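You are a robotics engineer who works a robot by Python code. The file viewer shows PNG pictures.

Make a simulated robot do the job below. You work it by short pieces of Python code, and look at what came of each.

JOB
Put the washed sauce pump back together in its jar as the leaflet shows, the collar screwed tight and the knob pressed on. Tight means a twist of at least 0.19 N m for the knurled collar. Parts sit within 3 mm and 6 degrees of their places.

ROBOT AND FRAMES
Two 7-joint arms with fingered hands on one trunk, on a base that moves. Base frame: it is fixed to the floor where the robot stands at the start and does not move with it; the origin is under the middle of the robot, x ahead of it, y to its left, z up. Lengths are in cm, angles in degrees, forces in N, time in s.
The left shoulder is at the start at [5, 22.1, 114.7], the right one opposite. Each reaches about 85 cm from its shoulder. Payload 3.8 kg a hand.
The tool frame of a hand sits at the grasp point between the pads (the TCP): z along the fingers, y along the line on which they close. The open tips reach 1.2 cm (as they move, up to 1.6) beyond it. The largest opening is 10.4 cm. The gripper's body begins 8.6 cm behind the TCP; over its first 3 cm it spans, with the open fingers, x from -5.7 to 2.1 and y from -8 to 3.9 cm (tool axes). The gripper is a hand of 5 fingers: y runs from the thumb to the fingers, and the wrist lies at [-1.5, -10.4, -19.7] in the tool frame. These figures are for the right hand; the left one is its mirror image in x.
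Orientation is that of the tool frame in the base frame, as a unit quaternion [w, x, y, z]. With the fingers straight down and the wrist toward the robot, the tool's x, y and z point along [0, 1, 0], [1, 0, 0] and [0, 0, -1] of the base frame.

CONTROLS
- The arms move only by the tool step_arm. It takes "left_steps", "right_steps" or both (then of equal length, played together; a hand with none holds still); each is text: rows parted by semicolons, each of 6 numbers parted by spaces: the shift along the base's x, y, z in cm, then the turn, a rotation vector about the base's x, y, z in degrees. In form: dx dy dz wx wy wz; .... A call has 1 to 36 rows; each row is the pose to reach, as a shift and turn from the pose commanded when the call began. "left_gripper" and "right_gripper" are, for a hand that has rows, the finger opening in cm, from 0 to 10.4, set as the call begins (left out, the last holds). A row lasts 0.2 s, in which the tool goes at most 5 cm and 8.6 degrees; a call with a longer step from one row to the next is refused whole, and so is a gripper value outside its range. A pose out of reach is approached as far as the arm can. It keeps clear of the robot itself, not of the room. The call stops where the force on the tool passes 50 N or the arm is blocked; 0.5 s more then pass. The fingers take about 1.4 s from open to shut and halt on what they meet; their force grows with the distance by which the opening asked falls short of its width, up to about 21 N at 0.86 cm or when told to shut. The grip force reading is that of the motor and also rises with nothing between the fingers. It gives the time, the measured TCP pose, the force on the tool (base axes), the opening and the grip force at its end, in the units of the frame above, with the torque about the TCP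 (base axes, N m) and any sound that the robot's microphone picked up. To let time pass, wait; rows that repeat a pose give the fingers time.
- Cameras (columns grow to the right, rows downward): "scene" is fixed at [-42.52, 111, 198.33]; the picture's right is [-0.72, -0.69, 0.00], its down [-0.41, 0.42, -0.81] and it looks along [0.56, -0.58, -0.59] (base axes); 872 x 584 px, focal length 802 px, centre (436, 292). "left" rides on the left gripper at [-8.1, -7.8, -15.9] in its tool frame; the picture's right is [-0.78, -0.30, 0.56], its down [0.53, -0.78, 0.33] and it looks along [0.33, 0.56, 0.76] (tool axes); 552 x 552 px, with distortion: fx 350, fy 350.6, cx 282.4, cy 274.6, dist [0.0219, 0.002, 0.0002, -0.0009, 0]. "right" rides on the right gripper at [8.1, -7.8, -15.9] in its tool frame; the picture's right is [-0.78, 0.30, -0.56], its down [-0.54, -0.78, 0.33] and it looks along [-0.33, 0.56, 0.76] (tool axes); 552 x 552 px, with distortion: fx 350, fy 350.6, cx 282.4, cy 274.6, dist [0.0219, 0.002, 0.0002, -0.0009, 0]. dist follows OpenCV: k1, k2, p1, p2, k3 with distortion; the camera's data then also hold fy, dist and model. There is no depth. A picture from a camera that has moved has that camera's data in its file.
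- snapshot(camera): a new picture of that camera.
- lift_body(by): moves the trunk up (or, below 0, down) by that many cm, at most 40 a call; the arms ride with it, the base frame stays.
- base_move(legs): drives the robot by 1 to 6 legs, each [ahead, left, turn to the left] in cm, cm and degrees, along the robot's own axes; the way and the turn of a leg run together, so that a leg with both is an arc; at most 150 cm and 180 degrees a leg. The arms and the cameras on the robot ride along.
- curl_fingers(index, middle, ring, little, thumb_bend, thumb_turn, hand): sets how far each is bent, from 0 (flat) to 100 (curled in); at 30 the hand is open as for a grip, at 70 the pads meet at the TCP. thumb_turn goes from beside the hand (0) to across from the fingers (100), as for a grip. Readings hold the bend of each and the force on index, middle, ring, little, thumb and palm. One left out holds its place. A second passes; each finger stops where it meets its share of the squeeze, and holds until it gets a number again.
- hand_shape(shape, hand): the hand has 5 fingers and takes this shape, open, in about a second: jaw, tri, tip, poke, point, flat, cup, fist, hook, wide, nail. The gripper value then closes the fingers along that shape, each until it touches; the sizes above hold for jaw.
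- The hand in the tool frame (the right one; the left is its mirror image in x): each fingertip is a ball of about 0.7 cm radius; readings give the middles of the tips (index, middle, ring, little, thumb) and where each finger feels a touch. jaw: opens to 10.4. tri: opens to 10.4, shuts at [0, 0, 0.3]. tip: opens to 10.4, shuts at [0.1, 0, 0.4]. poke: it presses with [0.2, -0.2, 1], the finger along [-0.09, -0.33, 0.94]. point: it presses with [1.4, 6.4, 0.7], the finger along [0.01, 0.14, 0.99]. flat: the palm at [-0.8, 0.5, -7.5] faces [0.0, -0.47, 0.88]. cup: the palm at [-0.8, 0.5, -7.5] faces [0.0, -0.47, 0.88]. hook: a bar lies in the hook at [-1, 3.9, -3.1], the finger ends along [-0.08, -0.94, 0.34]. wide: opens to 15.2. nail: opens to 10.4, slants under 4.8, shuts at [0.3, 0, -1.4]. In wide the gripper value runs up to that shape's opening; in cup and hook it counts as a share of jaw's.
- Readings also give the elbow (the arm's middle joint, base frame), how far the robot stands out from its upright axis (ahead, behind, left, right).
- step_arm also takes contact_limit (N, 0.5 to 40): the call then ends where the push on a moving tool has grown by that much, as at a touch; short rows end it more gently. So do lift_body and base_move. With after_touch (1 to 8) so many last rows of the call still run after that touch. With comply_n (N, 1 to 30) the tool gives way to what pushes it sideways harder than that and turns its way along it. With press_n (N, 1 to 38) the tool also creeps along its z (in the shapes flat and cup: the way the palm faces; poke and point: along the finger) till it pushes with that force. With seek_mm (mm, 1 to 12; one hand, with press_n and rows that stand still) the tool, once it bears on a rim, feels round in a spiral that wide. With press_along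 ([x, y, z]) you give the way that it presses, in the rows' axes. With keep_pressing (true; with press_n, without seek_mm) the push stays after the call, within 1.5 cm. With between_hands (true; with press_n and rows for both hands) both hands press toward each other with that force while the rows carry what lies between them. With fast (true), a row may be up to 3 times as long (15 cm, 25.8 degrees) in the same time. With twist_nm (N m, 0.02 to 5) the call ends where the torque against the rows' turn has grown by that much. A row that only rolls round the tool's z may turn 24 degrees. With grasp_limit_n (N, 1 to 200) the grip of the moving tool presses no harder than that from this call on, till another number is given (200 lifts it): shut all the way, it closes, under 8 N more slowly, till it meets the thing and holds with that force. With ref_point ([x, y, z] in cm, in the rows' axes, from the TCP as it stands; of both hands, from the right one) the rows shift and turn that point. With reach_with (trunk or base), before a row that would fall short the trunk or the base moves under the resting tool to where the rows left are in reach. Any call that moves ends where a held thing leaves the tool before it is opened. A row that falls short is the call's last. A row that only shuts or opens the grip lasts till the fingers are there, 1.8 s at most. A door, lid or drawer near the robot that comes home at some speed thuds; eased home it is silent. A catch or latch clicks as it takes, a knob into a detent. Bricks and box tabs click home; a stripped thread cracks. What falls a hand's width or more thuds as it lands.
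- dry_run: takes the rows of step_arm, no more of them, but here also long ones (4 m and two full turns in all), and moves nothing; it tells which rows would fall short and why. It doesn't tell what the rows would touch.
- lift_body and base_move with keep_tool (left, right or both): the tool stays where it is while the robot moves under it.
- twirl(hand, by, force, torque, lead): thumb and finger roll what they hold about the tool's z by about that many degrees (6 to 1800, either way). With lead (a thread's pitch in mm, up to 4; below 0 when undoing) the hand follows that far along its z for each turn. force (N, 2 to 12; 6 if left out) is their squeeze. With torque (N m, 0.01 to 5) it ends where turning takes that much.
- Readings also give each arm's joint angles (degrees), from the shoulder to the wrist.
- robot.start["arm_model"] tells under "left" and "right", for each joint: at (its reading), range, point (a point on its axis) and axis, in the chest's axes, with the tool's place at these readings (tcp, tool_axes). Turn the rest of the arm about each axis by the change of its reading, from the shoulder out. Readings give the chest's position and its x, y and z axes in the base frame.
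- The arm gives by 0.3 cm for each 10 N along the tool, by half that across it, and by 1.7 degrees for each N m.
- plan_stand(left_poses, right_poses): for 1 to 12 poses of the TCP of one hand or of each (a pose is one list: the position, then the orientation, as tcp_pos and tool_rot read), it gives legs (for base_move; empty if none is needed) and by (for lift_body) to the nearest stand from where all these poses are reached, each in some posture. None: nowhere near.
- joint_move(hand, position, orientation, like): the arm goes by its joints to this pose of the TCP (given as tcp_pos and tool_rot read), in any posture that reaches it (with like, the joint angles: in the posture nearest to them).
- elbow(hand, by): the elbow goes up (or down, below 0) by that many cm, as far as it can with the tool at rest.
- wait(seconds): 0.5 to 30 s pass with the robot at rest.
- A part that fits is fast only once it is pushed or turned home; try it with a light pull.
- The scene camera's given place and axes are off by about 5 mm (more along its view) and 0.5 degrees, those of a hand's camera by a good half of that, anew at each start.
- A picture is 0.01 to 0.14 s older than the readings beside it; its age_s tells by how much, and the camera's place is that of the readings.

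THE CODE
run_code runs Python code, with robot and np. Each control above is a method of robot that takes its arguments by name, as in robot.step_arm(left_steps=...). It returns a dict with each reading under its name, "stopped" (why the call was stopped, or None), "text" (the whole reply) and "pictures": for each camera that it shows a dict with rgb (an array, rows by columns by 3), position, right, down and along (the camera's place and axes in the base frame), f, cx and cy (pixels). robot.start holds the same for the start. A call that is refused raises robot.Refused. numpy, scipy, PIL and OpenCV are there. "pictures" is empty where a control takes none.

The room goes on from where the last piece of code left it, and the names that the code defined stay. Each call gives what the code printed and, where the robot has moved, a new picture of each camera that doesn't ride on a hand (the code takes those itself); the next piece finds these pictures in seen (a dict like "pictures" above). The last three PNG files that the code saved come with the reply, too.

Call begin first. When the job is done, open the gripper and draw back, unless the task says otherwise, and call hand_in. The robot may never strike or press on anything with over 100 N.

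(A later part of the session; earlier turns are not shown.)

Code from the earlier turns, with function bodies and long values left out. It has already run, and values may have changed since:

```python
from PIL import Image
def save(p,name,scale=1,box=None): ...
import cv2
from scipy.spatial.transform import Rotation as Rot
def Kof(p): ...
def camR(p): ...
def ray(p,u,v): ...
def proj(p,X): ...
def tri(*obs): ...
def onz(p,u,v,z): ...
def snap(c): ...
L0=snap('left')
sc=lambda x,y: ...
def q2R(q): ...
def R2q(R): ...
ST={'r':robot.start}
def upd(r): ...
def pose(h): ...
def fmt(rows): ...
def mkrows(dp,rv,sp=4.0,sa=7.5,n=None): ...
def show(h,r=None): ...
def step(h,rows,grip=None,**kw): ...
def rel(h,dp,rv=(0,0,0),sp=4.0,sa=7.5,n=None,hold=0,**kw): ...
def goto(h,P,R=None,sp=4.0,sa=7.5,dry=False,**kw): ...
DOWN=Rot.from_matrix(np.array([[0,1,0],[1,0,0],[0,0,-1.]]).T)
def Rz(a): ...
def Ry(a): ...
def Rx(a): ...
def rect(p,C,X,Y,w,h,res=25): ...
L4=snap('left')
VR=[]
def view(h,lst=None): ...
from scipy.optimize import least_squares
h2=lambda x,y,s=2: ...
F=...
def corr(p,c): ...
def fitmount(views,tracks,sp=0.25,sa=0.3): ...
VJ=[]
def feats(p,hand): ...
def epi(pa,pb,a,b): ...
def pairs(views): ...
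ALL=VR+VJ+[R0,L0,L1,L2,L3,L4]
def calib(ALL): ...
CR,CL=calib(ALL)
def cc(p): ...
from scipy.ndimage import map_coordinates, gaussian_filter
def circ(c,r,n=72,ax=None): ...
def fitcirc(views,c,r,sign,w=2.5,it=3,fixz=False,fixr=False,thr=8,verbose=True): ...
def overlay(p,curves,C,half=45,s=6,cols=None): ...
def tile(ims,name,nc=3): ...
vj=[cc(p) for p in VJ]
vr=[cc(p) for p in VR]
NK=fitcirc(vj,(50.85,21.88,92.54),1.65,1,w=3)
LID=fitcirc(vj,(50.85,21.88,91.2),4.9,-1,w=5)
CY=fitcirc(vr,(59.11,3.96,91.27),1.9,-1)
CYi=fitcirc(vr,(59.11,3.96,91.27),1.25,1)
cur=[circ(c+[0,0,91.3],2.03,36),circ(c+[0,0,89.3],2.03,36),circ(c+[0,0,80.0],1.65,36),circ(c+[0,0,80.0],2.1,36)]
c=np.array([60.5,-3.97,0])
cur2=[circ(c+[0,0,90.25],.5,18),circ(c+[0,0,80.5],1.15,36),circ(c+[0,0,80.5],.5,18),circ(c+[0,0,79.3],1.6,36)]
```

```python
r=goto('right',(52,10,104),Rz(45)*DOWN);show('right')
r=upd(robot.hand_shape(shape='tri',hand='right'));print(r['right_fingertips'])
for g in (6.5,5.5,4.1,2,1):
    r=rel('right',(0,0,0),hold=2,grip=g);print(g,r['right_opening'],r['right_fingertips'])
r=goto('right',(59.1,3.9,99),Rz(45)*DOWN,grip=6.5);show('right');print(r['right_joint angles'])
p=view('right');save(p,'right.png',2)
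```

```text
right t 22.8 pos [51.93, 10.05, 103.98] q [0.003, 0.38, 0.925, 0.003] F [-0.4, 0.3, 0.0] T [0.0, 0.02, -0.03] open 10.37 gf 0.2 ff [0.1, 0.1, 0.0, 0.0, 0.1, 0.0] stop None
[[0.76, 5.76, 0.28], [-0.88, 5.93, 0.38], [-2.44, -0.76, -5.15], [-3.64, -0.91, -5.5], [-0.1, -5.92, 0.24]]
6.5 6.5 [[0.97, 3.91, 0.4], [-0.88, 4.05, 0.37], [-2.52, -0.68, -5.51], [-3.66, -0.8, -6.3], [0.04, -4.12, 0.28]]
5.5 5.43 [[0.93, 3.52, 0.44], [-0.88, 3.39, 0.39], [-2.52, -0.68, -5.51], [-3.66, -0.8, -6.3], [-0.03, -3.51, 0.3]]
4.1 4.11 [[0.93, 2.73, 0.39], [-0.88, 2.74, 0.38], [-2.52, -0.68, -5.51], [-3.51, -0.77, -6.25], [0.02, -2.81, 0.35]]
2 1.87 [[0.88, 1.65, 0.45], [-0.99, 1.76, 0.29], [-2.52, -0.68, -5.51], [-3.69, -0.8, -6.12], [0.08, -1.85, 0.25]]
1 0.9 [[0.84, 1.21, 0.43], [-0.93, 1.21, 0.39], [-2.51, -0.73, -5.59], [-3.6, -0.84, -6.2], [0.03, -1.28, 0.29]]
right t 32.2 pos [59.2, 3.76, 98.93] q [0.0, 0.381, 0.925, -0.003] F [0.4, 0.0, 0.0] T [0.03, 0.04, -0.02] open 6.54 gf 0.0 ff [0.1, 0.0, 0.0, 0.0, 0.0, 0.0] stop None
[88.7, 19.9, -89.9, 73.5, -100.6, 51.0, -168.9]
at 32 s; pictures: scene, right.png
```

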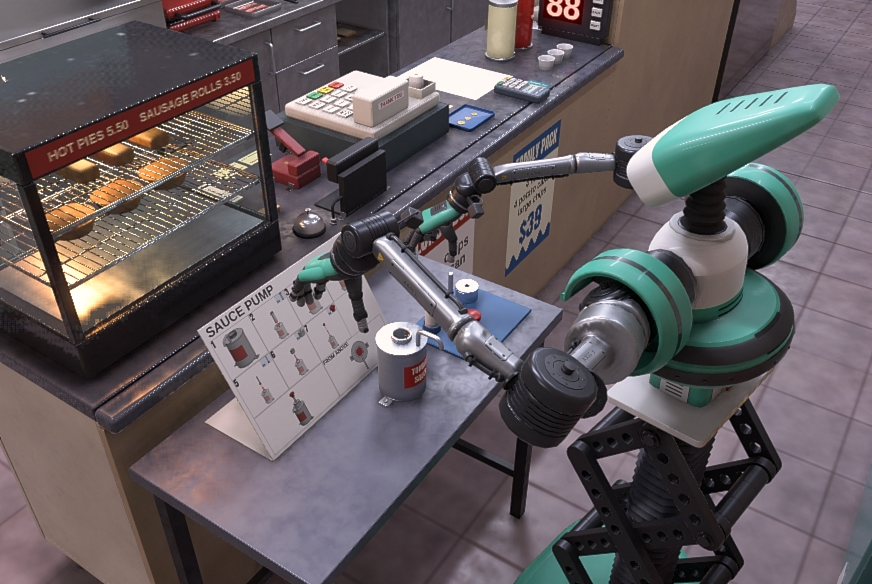

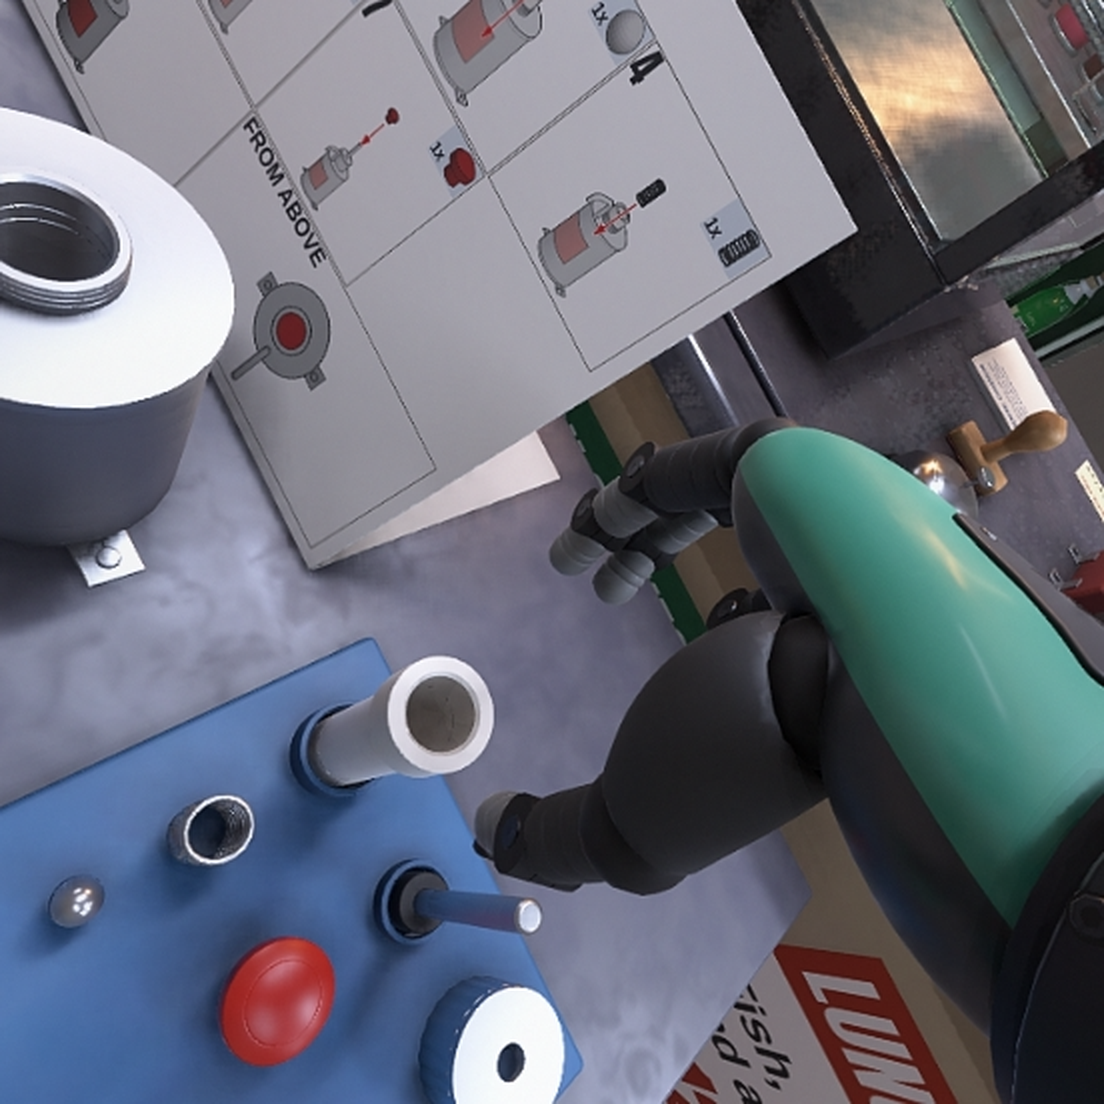

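```python
def fine(h,P,R=None,tol=0.05,atol=0.3,it=3,**kw):
    for i in range(it):
        p,Rm=pose(h);e=np.linalg.norm(np.array(P)-p);a=0 if R is None else np.degrees((R*Rm.inv()).magnitude())
        if e<tol and a<atol: break
        goto(h,P,R,**kw)
    return ST['r']
def tips(h):
    p,Rm=pose(h);return p+Rm.apply(np.array(ST['r'][h+'_fingertips']))
def sph(p,c,r,n=24):
    d=np.array(c)-p['position'];return circ(c,r,n,d/np.linalg.norm(d))
RG=Rz(30)*DOWN
fine('right',(59.12,3.93,95),RG);show('right')
p=cc(view('right'));x=fitcirc([p],(59.12,3.93,91.3),2.04,-1,fixz=True);x=fitcirc([p],(59.12,3.93,91.3),1.34,1,fixz=True)
goto('right',(59.12,3.93,90.7),RG,sp=1.5,contact_limit=4);fine('right',(59.12,3.93,90.7),RG);show('right')
p=cc(view('right'));x=fitcirc([p],(59.12,3.93,91.3),2.04,-1,fixz=True);x=fitcirc([p],(59.12,3.93,91.3),1.34,1,fixz=True)
T=tips('right')
Image.fromarray(overlay(p,[sph(p,T[i],.7) for i in (0,1,4)]+[circ((59.12,3.93,91.3),2.04)],pose('right')[0],110,5)).save('a.png')
```

```text
right t 34.4 pos [59.17, 3.76, 95.02] q [0.002, 0.501, 0.866, -0.001] F [-0.1, 0.1, -0.3] T [-0.01, 0.02, 0.01] open 6.53 gf 0.0 ff [0.0, 0.1, 0.1, 0.0, 0.1, 0.0] stop None
circle [59.18  4.11 91.3   2.05] n [72] med 0.1
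circle [59.1   4.13 91.3   1.34] n [70] med 0.07
right t 38.3 pos [59.12, 3.8, 90.63] q [-0.001, 0.499, 0.866, 0.001] F [0.4, -0.6, -0.6] T [0.02, 0.02, 0.03] open 6.53 gf 0.1 ff [0.0, 0.1, 0.1, 0.1, 0.0, 0.0] stop None
circle [59.23  4.03 91.3   2.07] n [60] med 0.2
circle [59.13  4.07 91.3   1.35] n [60] med 0.1
at 38 s; pictures: scene, a.png
```

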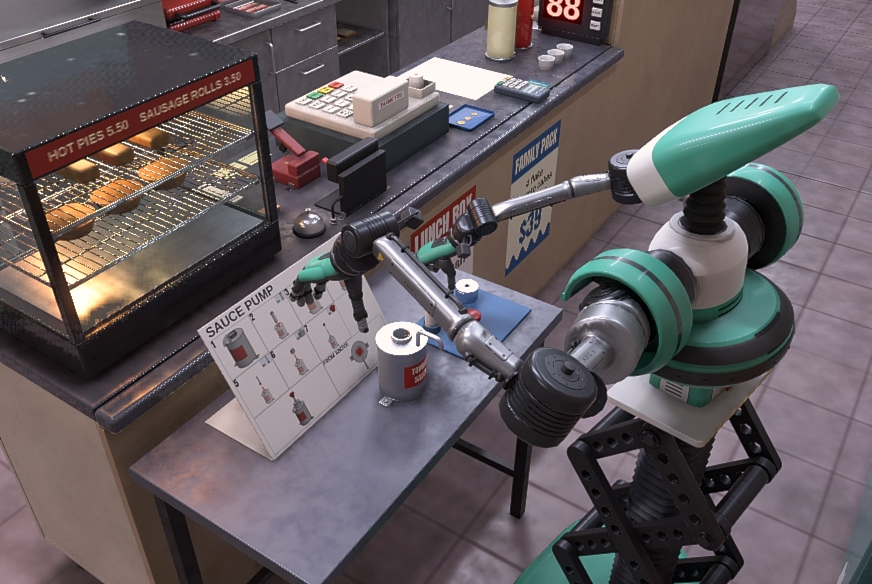

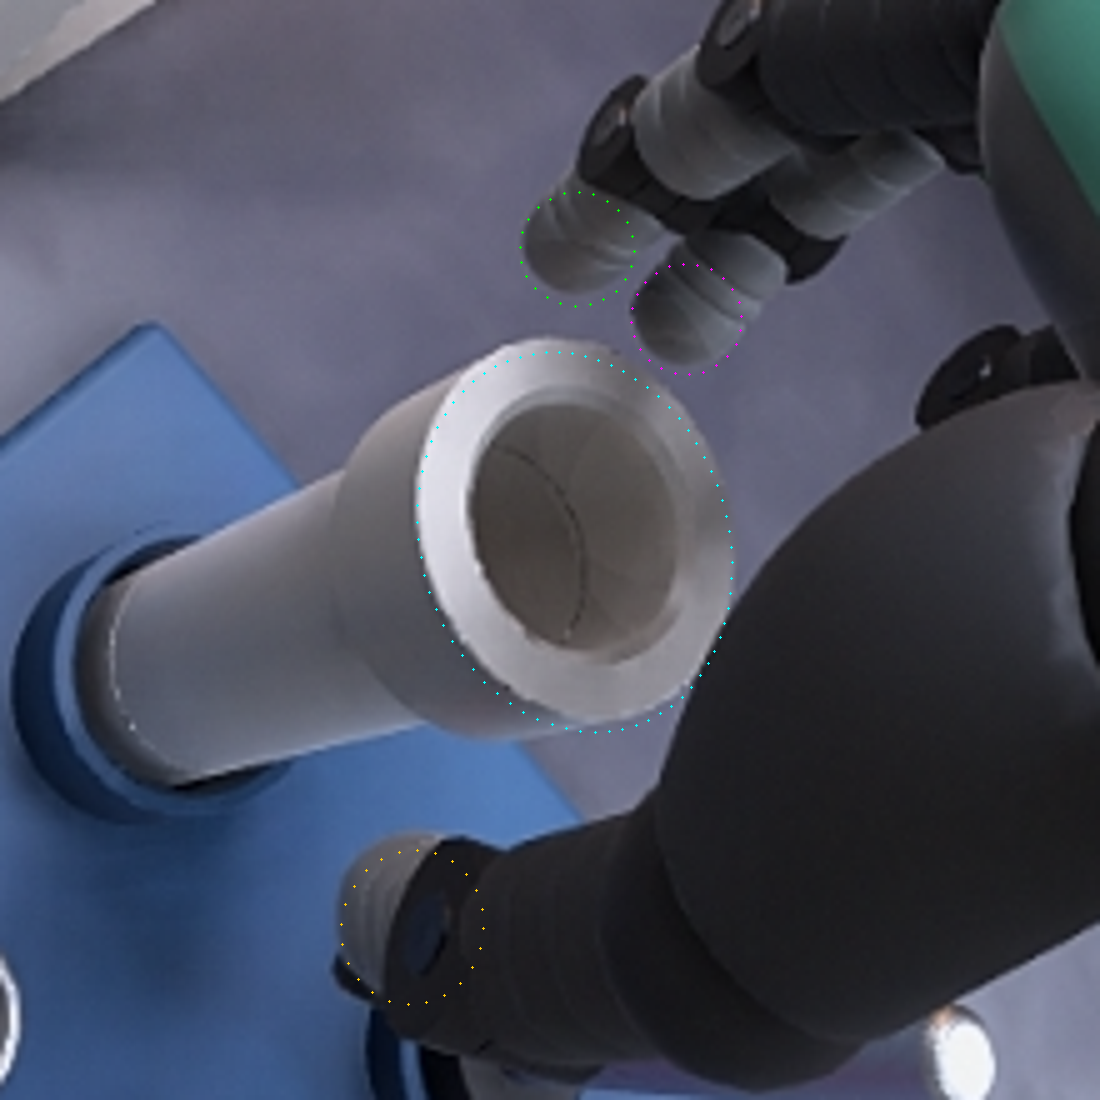

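```python
for d in [(0,0.15,0),(0,0,0),(0,0.15,0),(0,-0.15,0),(0,0,0)]:
    r=rel('right',d,hold=1);show('right')
    p=cc(view('right'));x=fitcirc([p],(59.12,3.93,91.3),1.34,1,fixz=True,verbose=False);print('   cyl',x,'rel',x[:3]-pose('right')[0],p['position']-pose('right')[0])
```

```text
right t 38.7 pos [59.01, 4.0, 90.8] q [-0.001, 0.499, 0.867, 0.001] F [0.4, -0.7, -1.4] T [-0.02, -0.01, -0.01] open 6.53 gf 0.0 ff [0.0, 0.0, 0.0, 0.0, 0.0, 0.0] stop None
   cyl [59.15  4.06 91.3   1.39] rel [0.14 0.06 0.5 ] [-11.01   3.24  16.01]
right t 39.2 pos [59.02, 3.98, 90.81] q [-0.001, 0.499, 0.866, 0.001] F [0.8, -0.1, -0.3] T [-0.03, 0.0, -0.01] open 6.53 gf 0.1 ff [0.0, 0.0, 0.0, 0.1, 0.1, 0.0] stop None
   cyl [59.13  4.11 91.3   1.36] rel [0.11 0.13 0.49] [-11.01   3.25  16.  ]
right t 39.8 pos [59.13, 4.25, 90.66] q [-0.001, 0.499, 0.866, 0.001] F [-0.1, 0.0, 0.0] T [0.03, 0.02, 0.0] open 6.53 gf 0.1 ff [0.1, 0.0, 0.0, 0.0, 0.0, 0.0] stop None
   cyl [59.11  3.98 91.3   1.35] rel [-0.02 -0.27  0.64] [-11.05   3.06  16.05]
right t 40.2 pos [59.11, 4.09, 90.79] q [-0.001, 0.499, 0.866, 0.001] F [0.2, 0.6, 0.0] T [0.03, 0.01, 0.04] open 6.53 gf 0.1 ff [0.1, 0.0, 0.0, 0.0, 0.1, 0.1] stop None
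   cyl [59.11  4.04 91.3   1.38] rel [-0.   -0.05  0.51] [-11.01   3.14  15.94]
right t 40.7 pos [59.12, 4.07, 90.8] q [-0.001, 0.499, 0.866, 0.001] F [0.0, -1.2, -0.3] T [0.0, 0.0, -0.04] open 6.53 gf 0.0 ff [0.0, 0.1, 0.0, 0.0, 0.0, 0.0] stop None
   cyl [59.13  4.04 91.3   1.4 ] rel [ 0.01 -0.03  0.5 ] [-11.01   3.14  15.94]
at 41 s; pictures: scene
```

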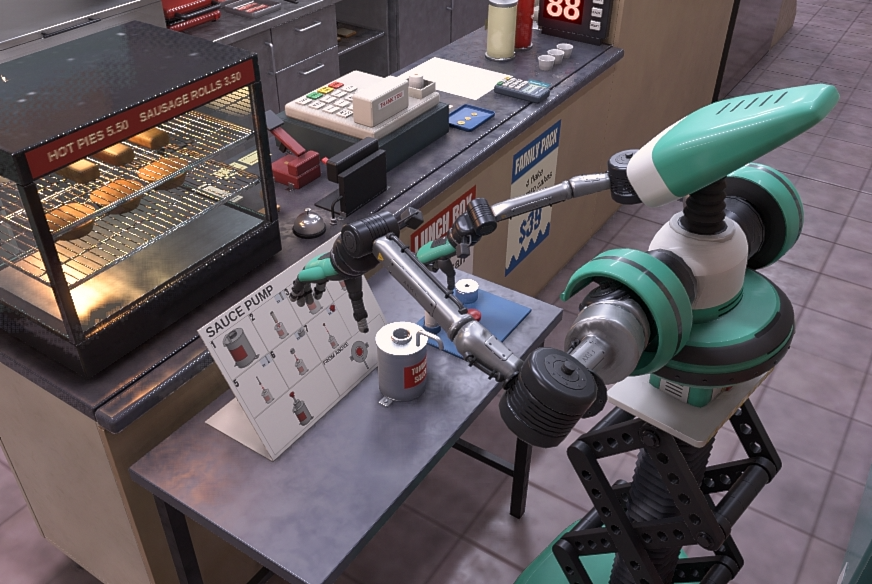

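```python
rel('right',(0,-0.07,0))
r=rel('right',(0,0,0),hold=2,grip=3.0,grasp_limit_n=12);show('right');print(r['right_fingertips'])
r=rel('right',(0,0,0),hold=4,grip=0);show('right');print(r['right_fingertips'])
G0=cc(view('right'))
r=rel('right',(0,0,3),sp=0.8,contact_limit=6);show('right')
G1=cc(view('right'))
tile([overlay(p,[],(59.1,3.95,88),110,3) for p in (G0,G1)],'a.png',2)
```

```text
right t 43.1 pos [59.14, 3.98, 90.74] q [-0.001, 0.499, 0.866, 0.001] F [-0.7, -0.4, 0.3] T [0.02, 0.0, 0.02] open 3.43 gf 10.9 ff [5.4, 5.6, 0.0, 0.0, 10.7, 0.0] stop None
[[0.91, 2.31, 0.41], [-0.91, 2.26, 0.41], [-2.43, -0.63, -6.3], [-3.59, -0.68, -6.78], [-0.03, -2.66, 0.28]]
right t 44.3 pos [59.14, 3.98, 90.75] q [-0.001, 0.499, 0.866, 0.001] F [0.0, 0.1, -0.2] T [-0.01, 0.01, -0.01] open 3.39 gf 12.0 ff [5.3, 5.7, 0.0, 0.1, 10.8, 0.0] stop None
[[0.91, 2.31, 0.41], [-0.91, 2.26, 0.41], [-2.46, -0.43, -6.57], [-3.71, -0.57, -7.06], [-0.03, -2.66, 0.28]]
right t 46.0 pos [59.11, 4.04, 93.82] q [-0.001, 0.499, 0.866, 0.001] F [0.3, 0.1, -0.5] T [0.03, -0.01, -0.02] open 3.39 gf 11.5 ff [5.5, 5.7, 0.1, 0.1, 10.7, 0.0] stop None
at 46 s; pictures: scene, a.png
```

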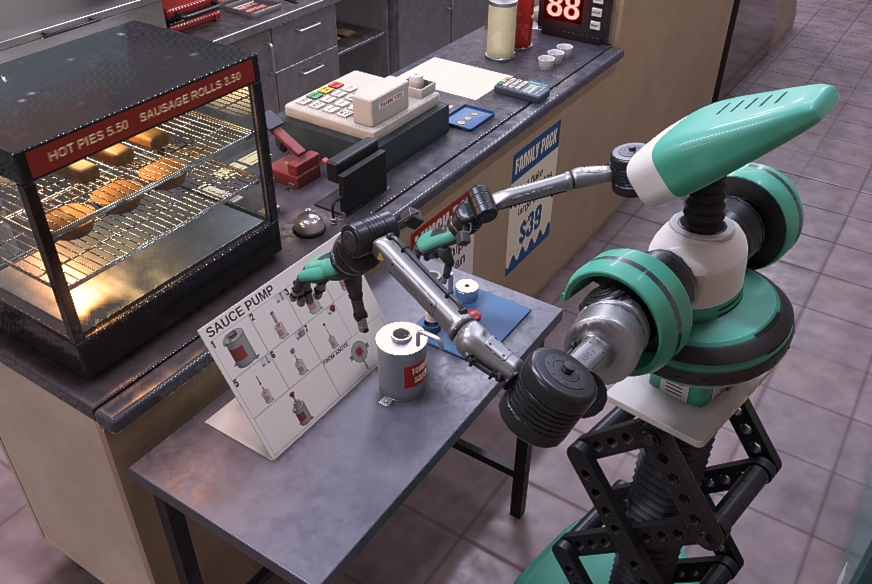

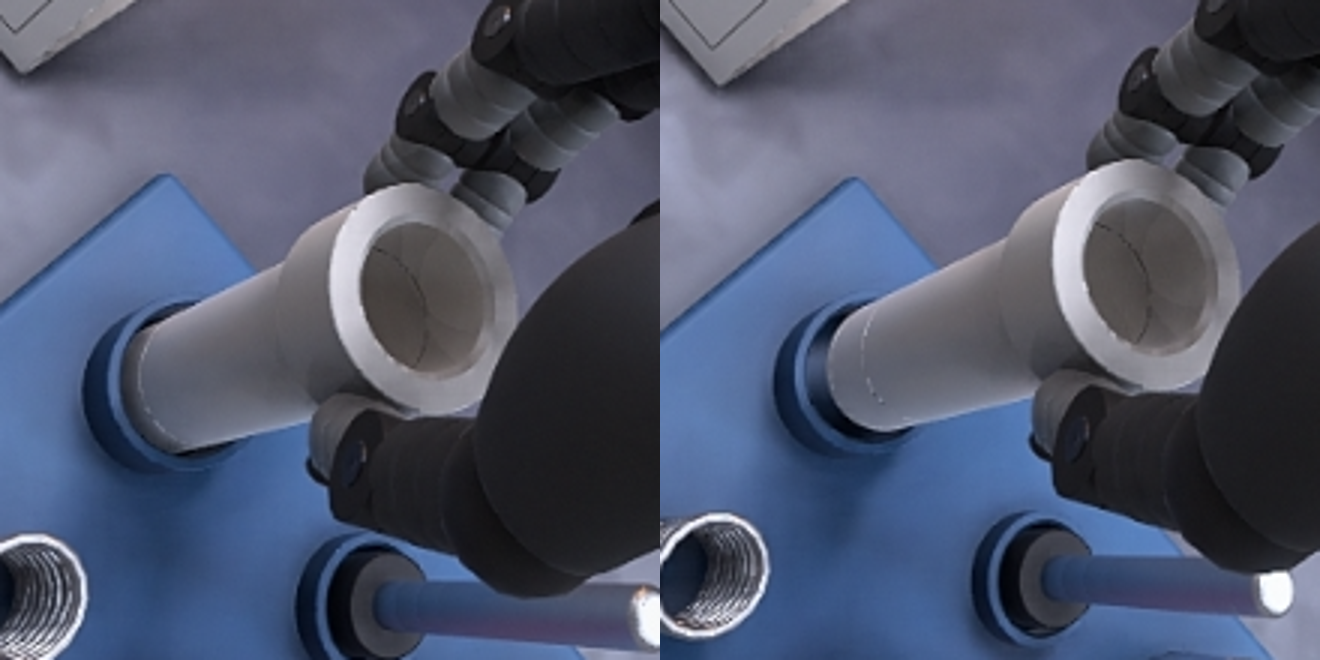

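```python
r=rel('right',(0,0,18),sp=3);show('right')
upd(robot.hand_shape(shape='fist',hand='left'))
def camat(h,P,R):
    s=1 if h=='right' else -1
    Mt=np.array([[-0.78,0.30*s,-0.56*s],[-0.54*s,-0.78,0.33],[-0.33*s,0.56,0.76]])
    if h=='left': Mt[0]=[-0.78,-0.30,0.56];Mt[1]=[0.53,-0.78,0.33]
    a=R.apply(Mt)
    return dict(position=np.array(P)+R.apply([8.1*s,-7.8,-15.9]),right=a[0],down=a[1],along=a[2],f=350,fy=350.6,cx=282.4,cy=274.6,dist=np.array([0.0219,0.002,0.0002,-0.0009,0]))
RO_=Rx(-20)*Rz(-75)*DOWN;PO=np.array([49,40,93.])
c=camat('left',PO,RO_);print(c['position'],proj(c,[(50.8,21.9,z) for z in (90,95,100,105)]))
print(goto('left',PO+[0,4,12],RO_,dry=True));print(goto('left',PO,RO_,dry=True))
```

```text
right t 47.6 pos [59.06, 4.22, 111.99] q [-0.001, 0.499, 0.866, 0.001] F [-0.2, -0.5, -1.0] T [-0.02, 0.01, 0.02] open 3.39 gf 11.3 ff [5.4, 5.7, 0.0, 0.0, 10.8, 0.0] stop None
[ 39.16  50.55 106.08] [[306.99 201.73]
 [278.27 160.38]
 [243.71 110.5 ]
 [201.11  48.88]]
every row is in reach
left fingertips at the last pose, as now bent (base frame): [[48.3, 46.3, 110.2], [49.8, 46.8, 110.0], [51.2, 47.6, 110.2], [52.5, 48.0, 110.3], [47.6, 42.3, 107.9]]
every row is in reach
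left fingertips at the last pose, as now bent (base frame): [[48.3, 42.3, 98.2], [49.8, 42.8, 98.0], [51.2, 43.6, 98.2], [52.5, 44.0, 98.3], [47.6, 38.3, 95.9]]
at 49 s; pictures: scene
```

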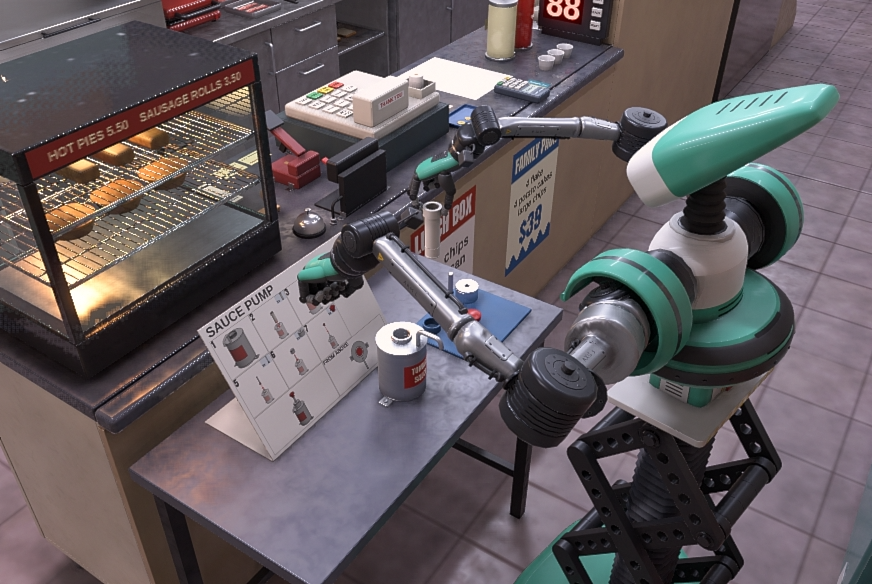

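```python
PO=np.array([50,38,90.5])
goto('left',PO+[-3,4,14],RO_);show('left')
goto('left',PO,RO_,contact_limit=6);show('left');print(ST['r']['left_joint angles'],ST['r']['left_elbow'])
O0=view('left')
RJ=Rz(50)*DOWN
goto('right',(50.8,21.88,111.5),RJ,sp=3);show('right');print(ST['r']['right_joint angles'])
O1=view('left');G2=view('right')
save(O1,'left.png',2);save(G2,'right.png',2)
```

```text
left t 52.0 pos [47.17, 42.1, 104.61] q [0.174, 0.976, 0.128, -0.021] F [0.0, -0.5, -0.2] T [0.02, 0.0, -0.04] open 9.61 gf 0.0 ff [0.1, 0.0, 0.0, 0.0, 0.0, 0.1] stop None
left t 58.4 pos [49.9, 37.83, 90.29] q [0.17, 0.976, 0.131, -0.023] F [1.0, 0.6, 0.2] T [0.02, -0.03, 0.02] open 9.61 gf 0.0 ff [0.0, 0.0, 0.1, 0.1, 0.1, 0.0] stop None
[56.8, 57.7, -59.8, 50.1, 133.6, -82.8, -95.1] [17.69, 45.42, 113.77]
right t 60.6 pos [50.73, 21.58, 111.5] q [0.002, 0.345, 0.939, 0.002] F [-0.3, 0.0, -0.4] T [0.04, 0.03, 0.02] open 3.38 gf 11.5 ff [5.8, 5.4, 0.0, 0.0, 10.9, 0.0] stop None
[101.4, -3.9, -86.1, 66.0, -98.5, 61.7, -156.2]
at 61 s; pictures: scene, left.png, right.png
```

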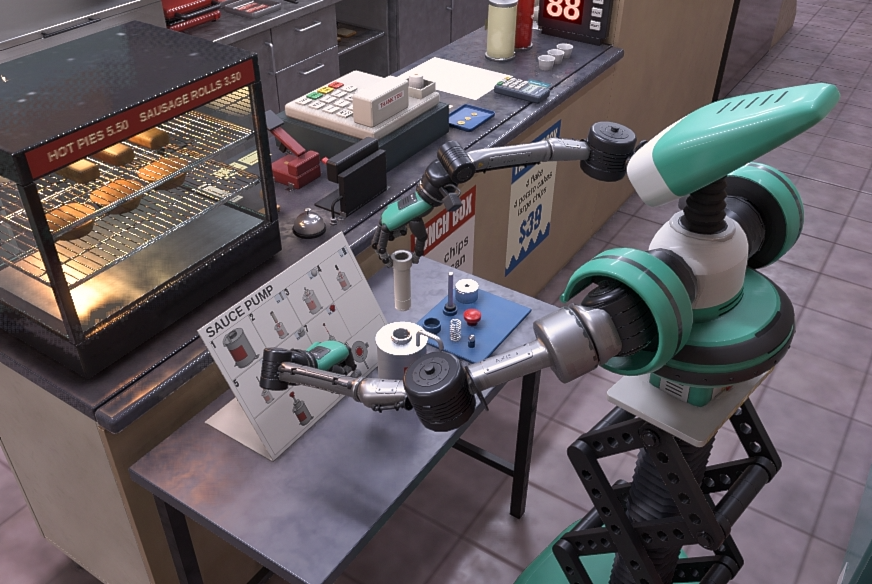

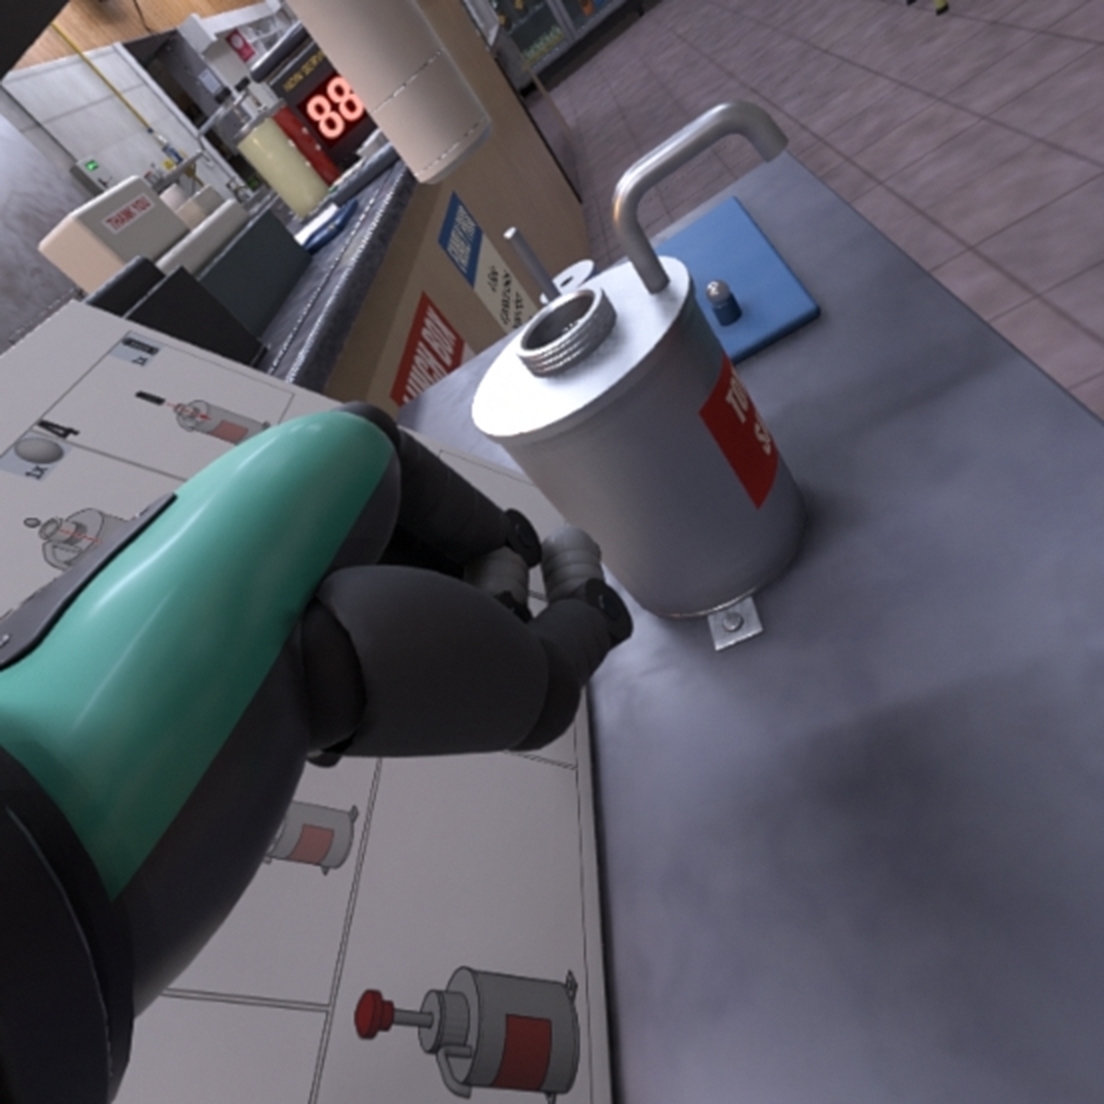

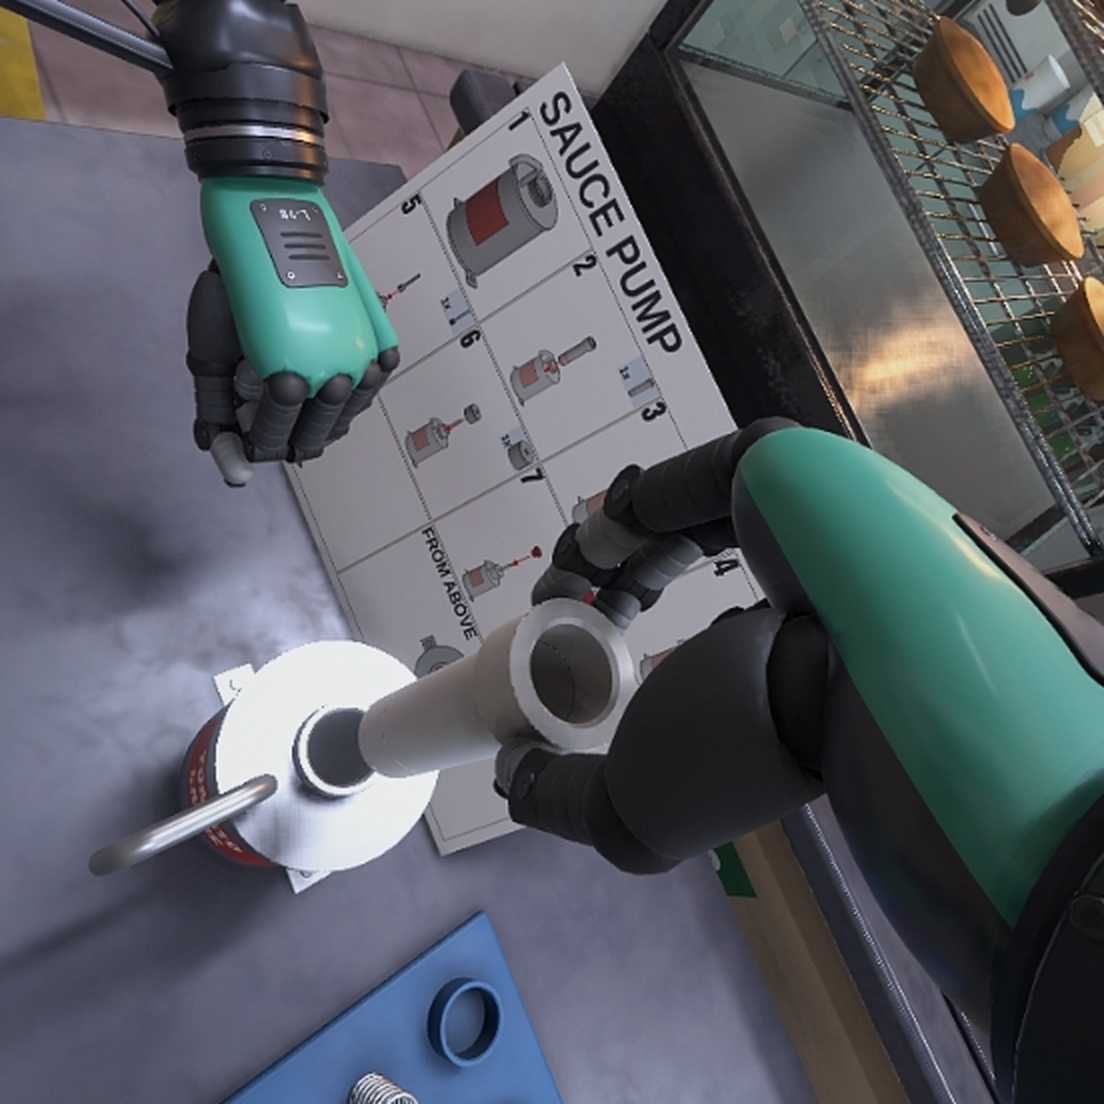

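```python
JX=np.array([50.8,21.88])
def elev(p,xy,z0,z1,w=8,res=50,lines=(0,),grid=True):
    d=np.r_[np.array(xy)-p['position'][:2],0];d/=np.linalg.norm(d);X=np.array([d[1],-d[0],0])
    im=rect(p,np.r_[xy,(z0+z1)/2],X,[0,0,-1],w,z1-z0,res).copy()
    if grid:
        for l in lines:
            for s in (-1,1):
                u=int(round((w/2+s*l)*res)); im[::6,u]=(0,255,0); im[1::6,u]=(0,255,0)
        for z in range(int(np.ceil(z0)),int(z1)+1):
            v=int((z1-z)*res);cv2.line(im,(0,v),(12,v),(255,255,0),1);cv2.putText(im,str(z),(14,v+4),0,0.4,(255,255,0),1)
        cv2.putText(im,'right=(%.2f,%.2f)'%tuple(X[:2]),(60,14),0,0.45,(0,255,255),1)
    return im
def both(z0,z1,lines,xy=None,name='a.png',w=10,res=55):
    global PL,PR
    xy=JX if xy is None else xy
    PL=cc(view('left'));PR=cc(view('right'))
    tile([elev(PL,xy,z0,z1,w,res,lines),elev(PR,xy,z0,z1,w,res,lines)],name,2)
goto('right',(50.8,21.88,106.7),RJ,sp=2,contact_limit=4);show('right')
both(89,107,(0,1.65))
```

```text
right t 63.1 pos [50.77, 22.02, 106.62] q [0.0, 0.34, 0.94, -0.001] F [-1.0, -0.4, -0.3] T [-0.02, 0.06, 0.01] open 3.31 gf 11.8 ff [5.3, 5.4, 0.0, 0.0, 10.4, 0.1] stop None
at 63 s; pictures: scene, a.png
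```

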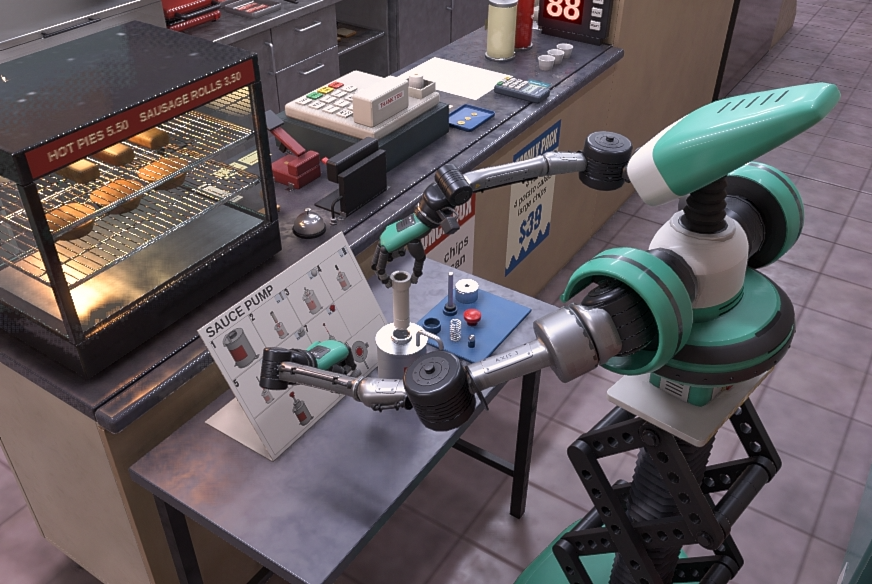

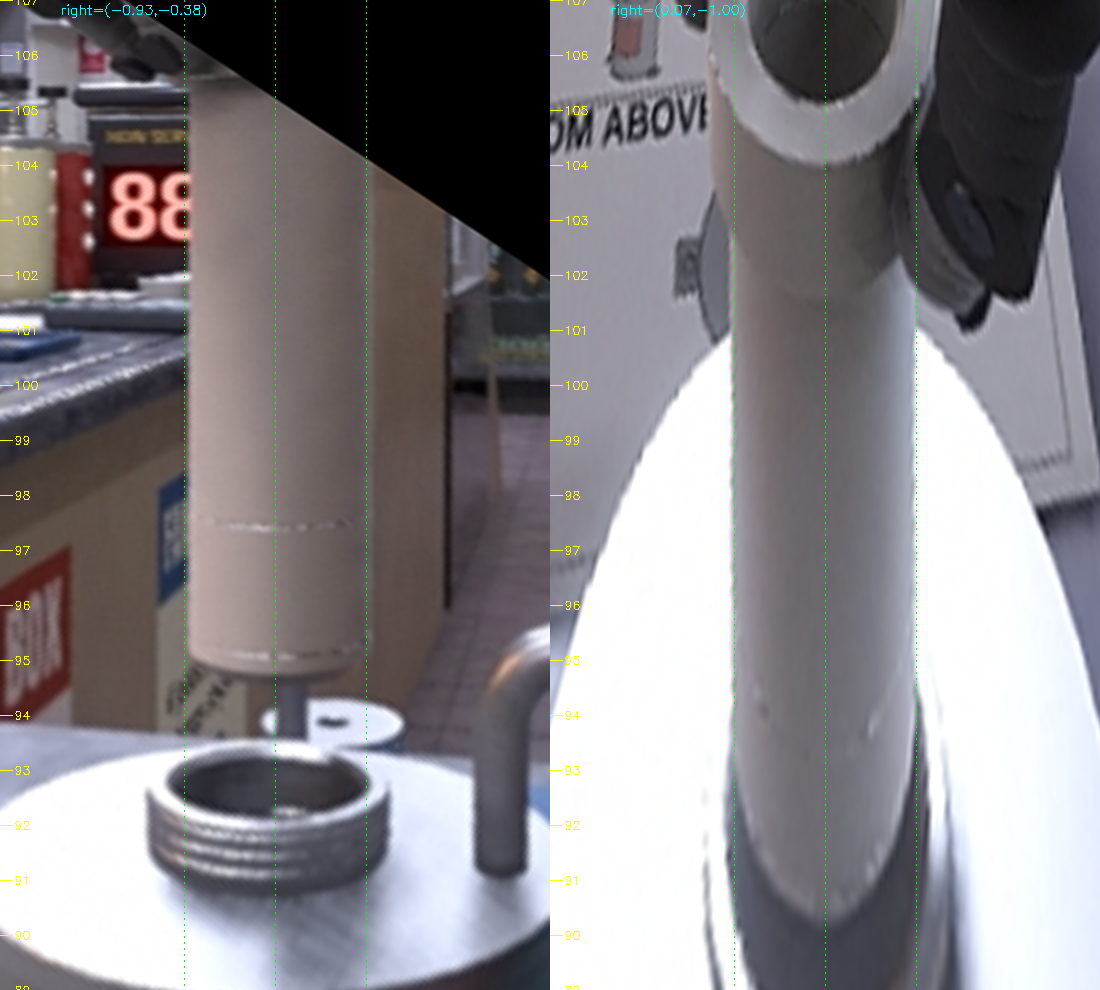

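```python
rel('right',(0.2,0,0));show('right')
rel('right',(0,0,-4),sp=0.5,contact_limit=4,hold=2);show('right')
both(89,107,(0,1.65))
```

```text
right t 63.5 pos [50.91, 21.99, 106.81] q [-0.001, 0.341, 0.94, -0.005] F [-0.3, 0.0, -0.3] T [0.0, 0.0, 0.02] open 3.31 gf 12.0 ff [5.3, 5.4, 0.1, 0.1, 10.4, 0.0] stop None
right t 65.7 pos [51.08, 21.94, 102.67] q [-0.001, 0.34, 0.94, -0.005] F [0.1, 0.5, -0.6] T [-0.01, 0.02, -0.02] open 3.24 gf 11.8 ff [5.3, 5.9, 0.0, 0.0, 10.6, 0.0] stop None
at 66 s; pictures: scene, a.png
```

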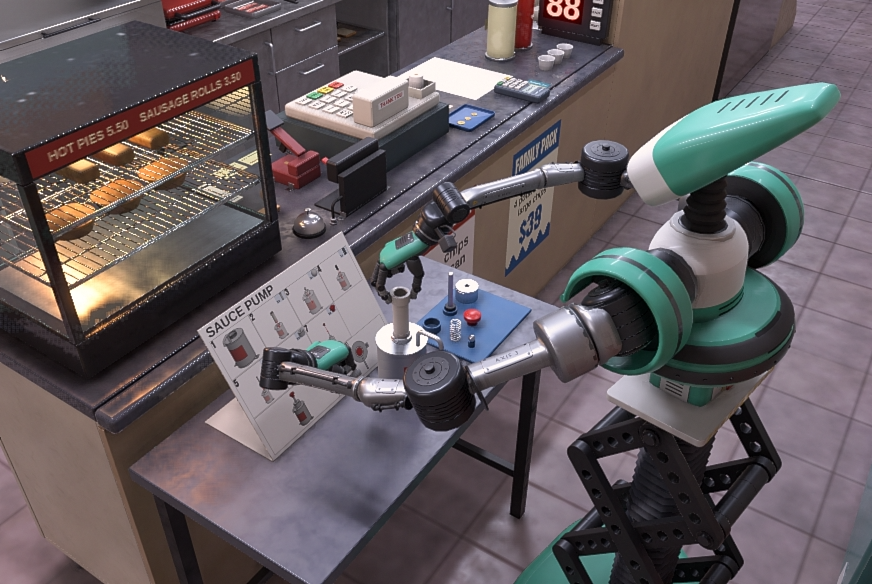

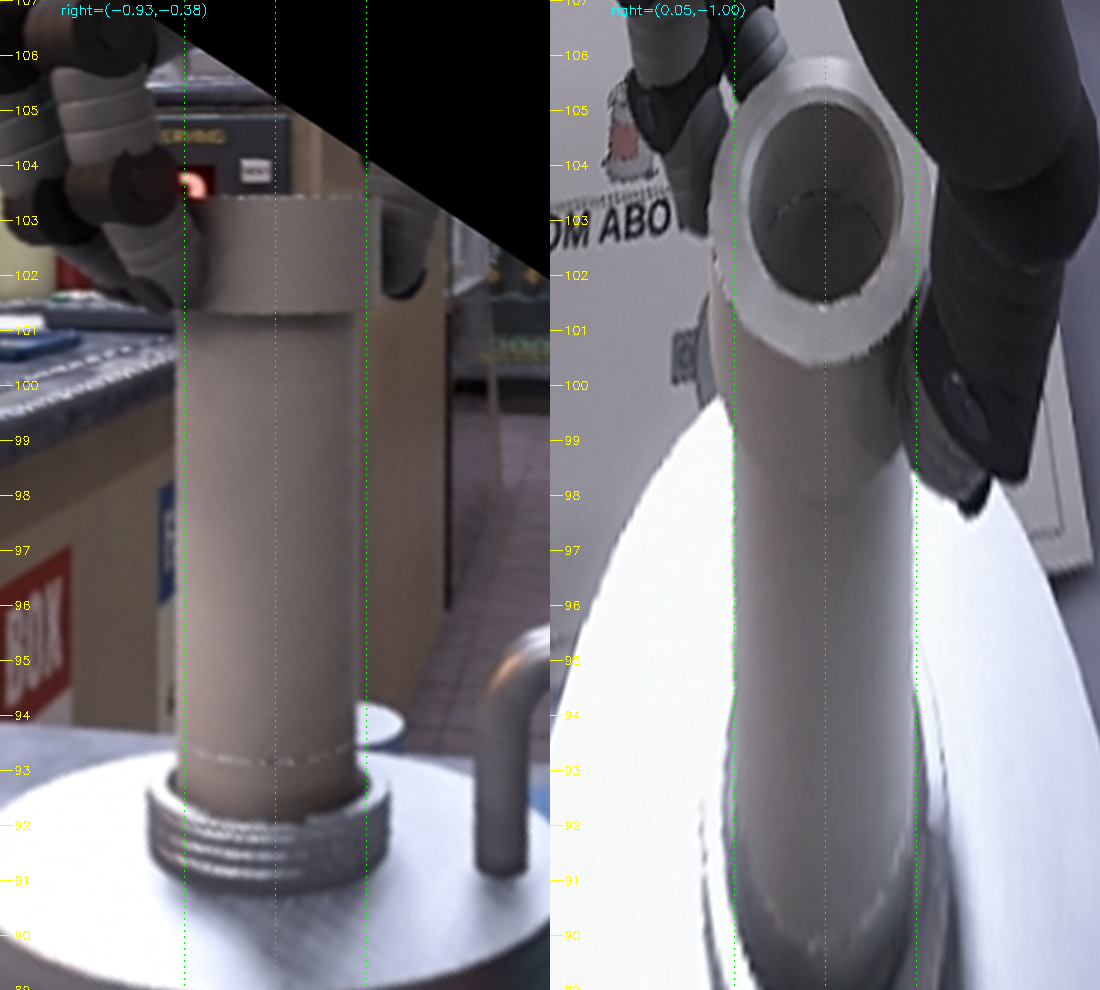

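```python
rel('right',(-0.03,0,-7.5),sp=1,contact_limit=4,hold=2);show('right')
r=rel('right',(0,0,-1.6),sp=0.15,contact_limit=3);show('right');print(r['text'][:300])
r=upd(robot.wait(seconds=0.6));show('right')
both(89,101,(0,2.05))
```

```text
right t 69.3 pos [51.08, 22.06, 95.03] q [0.0, 0.341, 0.94, -0.002] F [-0.7, -0.2, 0.1] T [-0.03, -0.02, 0.0] open 3.32 gf 12.0 ff [5.6, 5.8, 0.0, 0.0, 11.3, 0.1] stop None
right t 71.9 pos [51.11, 22.03, 94.08] q [0.0, 0.341, 0.94, -0.001] F [0.5, -0.2, 0.9] T [0.05, 0.0, -0.02] open 3.38 gf 11.7 ff [5.9, 5.9, 0.0, 0.1, 11.3, 0.0] stop stopped in row 11 (right hand): the force on the tool changed by as much as was asked; the commanded pose now lies on the row's line, as far along as the tool got
time: 71.9
left_tcp_pos: [49.88, 37.81, 90.31]
left_tool_rot: [0.17, 0.977, 0.131, -0.022]
left_force: [-0.2, -0.3, 0.2]
left_wrist_torque: [-0.05, 0.01, -0.02]
left_opening: 9.61
left_grasp_force: 0.0
left_shape: fist
left_bend: [100.0, 100.0, 100.0, 100.0, 85.0, 85.0]
left_finger forces: [0.0, 0.0
right t 72.5 pos [51.11, 22.03, 94.08] q [0.0, 0.341, 0.94, -0.001] F [-0.6, 0.0, 1.1] T [0.04, 0.02, 0.03] open 3.38 gf 11.9 ff [6.0, 6.0, 0.1, 0.0, 11.3, 0.0] stop None
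at 73 s; pictures: scene, a.png
```

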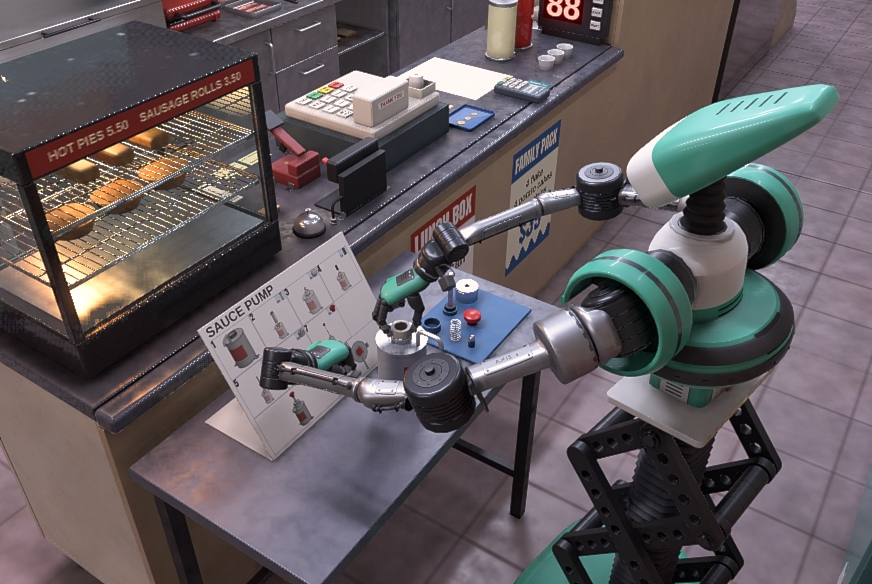

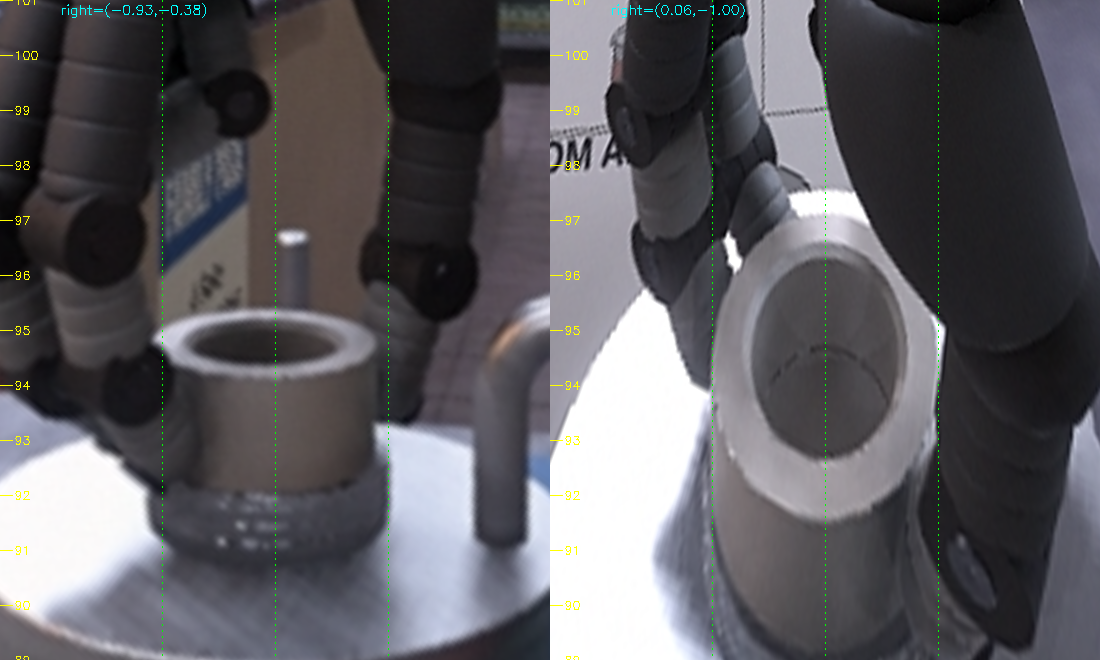

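```python
rel('right',(0,0,0),hold=3,grip=5.5);show('right')
rel('right',(0,0,9),sp=2,contact_limit=5);show('right')
both(89,101,(0,2.05))
x=fitcirc([PR],(50.85,21.88,94.85),1.34,1,fixz=True)
x=fitcirc([PR,PL],(50.85,21.88,94.85),1.34,1)
RB=Rz(10)*DOWN
goto('right',(48.3,2.0,102),RB);
upd(robot.hand_shape(shape='tip',hand='right'))
for g in (3.5,1.4):
    r=rel('right',(0,0,0),hold=2,grip=g);print(g,r['right_opening'],r['right_fingertips'])
```

```text
right t 74.5 pos [51.12, 22.05, 94.03] q [0.0, 0.341, 0.94, -0.002] F [0.2, 0.6, -0.2] T [0.02, 0.02, -0.01] open 5.52 gf 0.0 ff [0.0, 0.0, 0.1, 0.0, 0.0, 0.0] stop None
right t 78.5 pos [51.04, 22.19, 103.07] q [0.0, 0.341, 0.94, -0.001] F [-0.4, 0.0, -0.3] T [-0.03, 0.01, -0.01] open 5.52 gf 0.0 ff [0.0, 0.0, 0.1, 0.0, 0.0, 0.1] stop None
circle [50.83 21.94 94.85  1.33] n [72] med 0.02
circle [50.91 21.95 94.71  1.33] n [72, 68] med 0.34
3.5 3.57 [[-0.01, 2.33, 0.47], [-0.87, -0.47, -4.75], [-2.46, -0.74, -5.55], [-3.61, -0.93, -6.23], [0.01, -2.65, 0.35]]
1.4 1.59 [[0.1, 1.35, 0.24], [-0.76, -0.43, -4.84], [-2.46, -0.74, -5.55], [-3.58, -0.91, -6.24], [-0.06, -1.37, 0.24]]
at 85 s; pictures: scene, a.png
```

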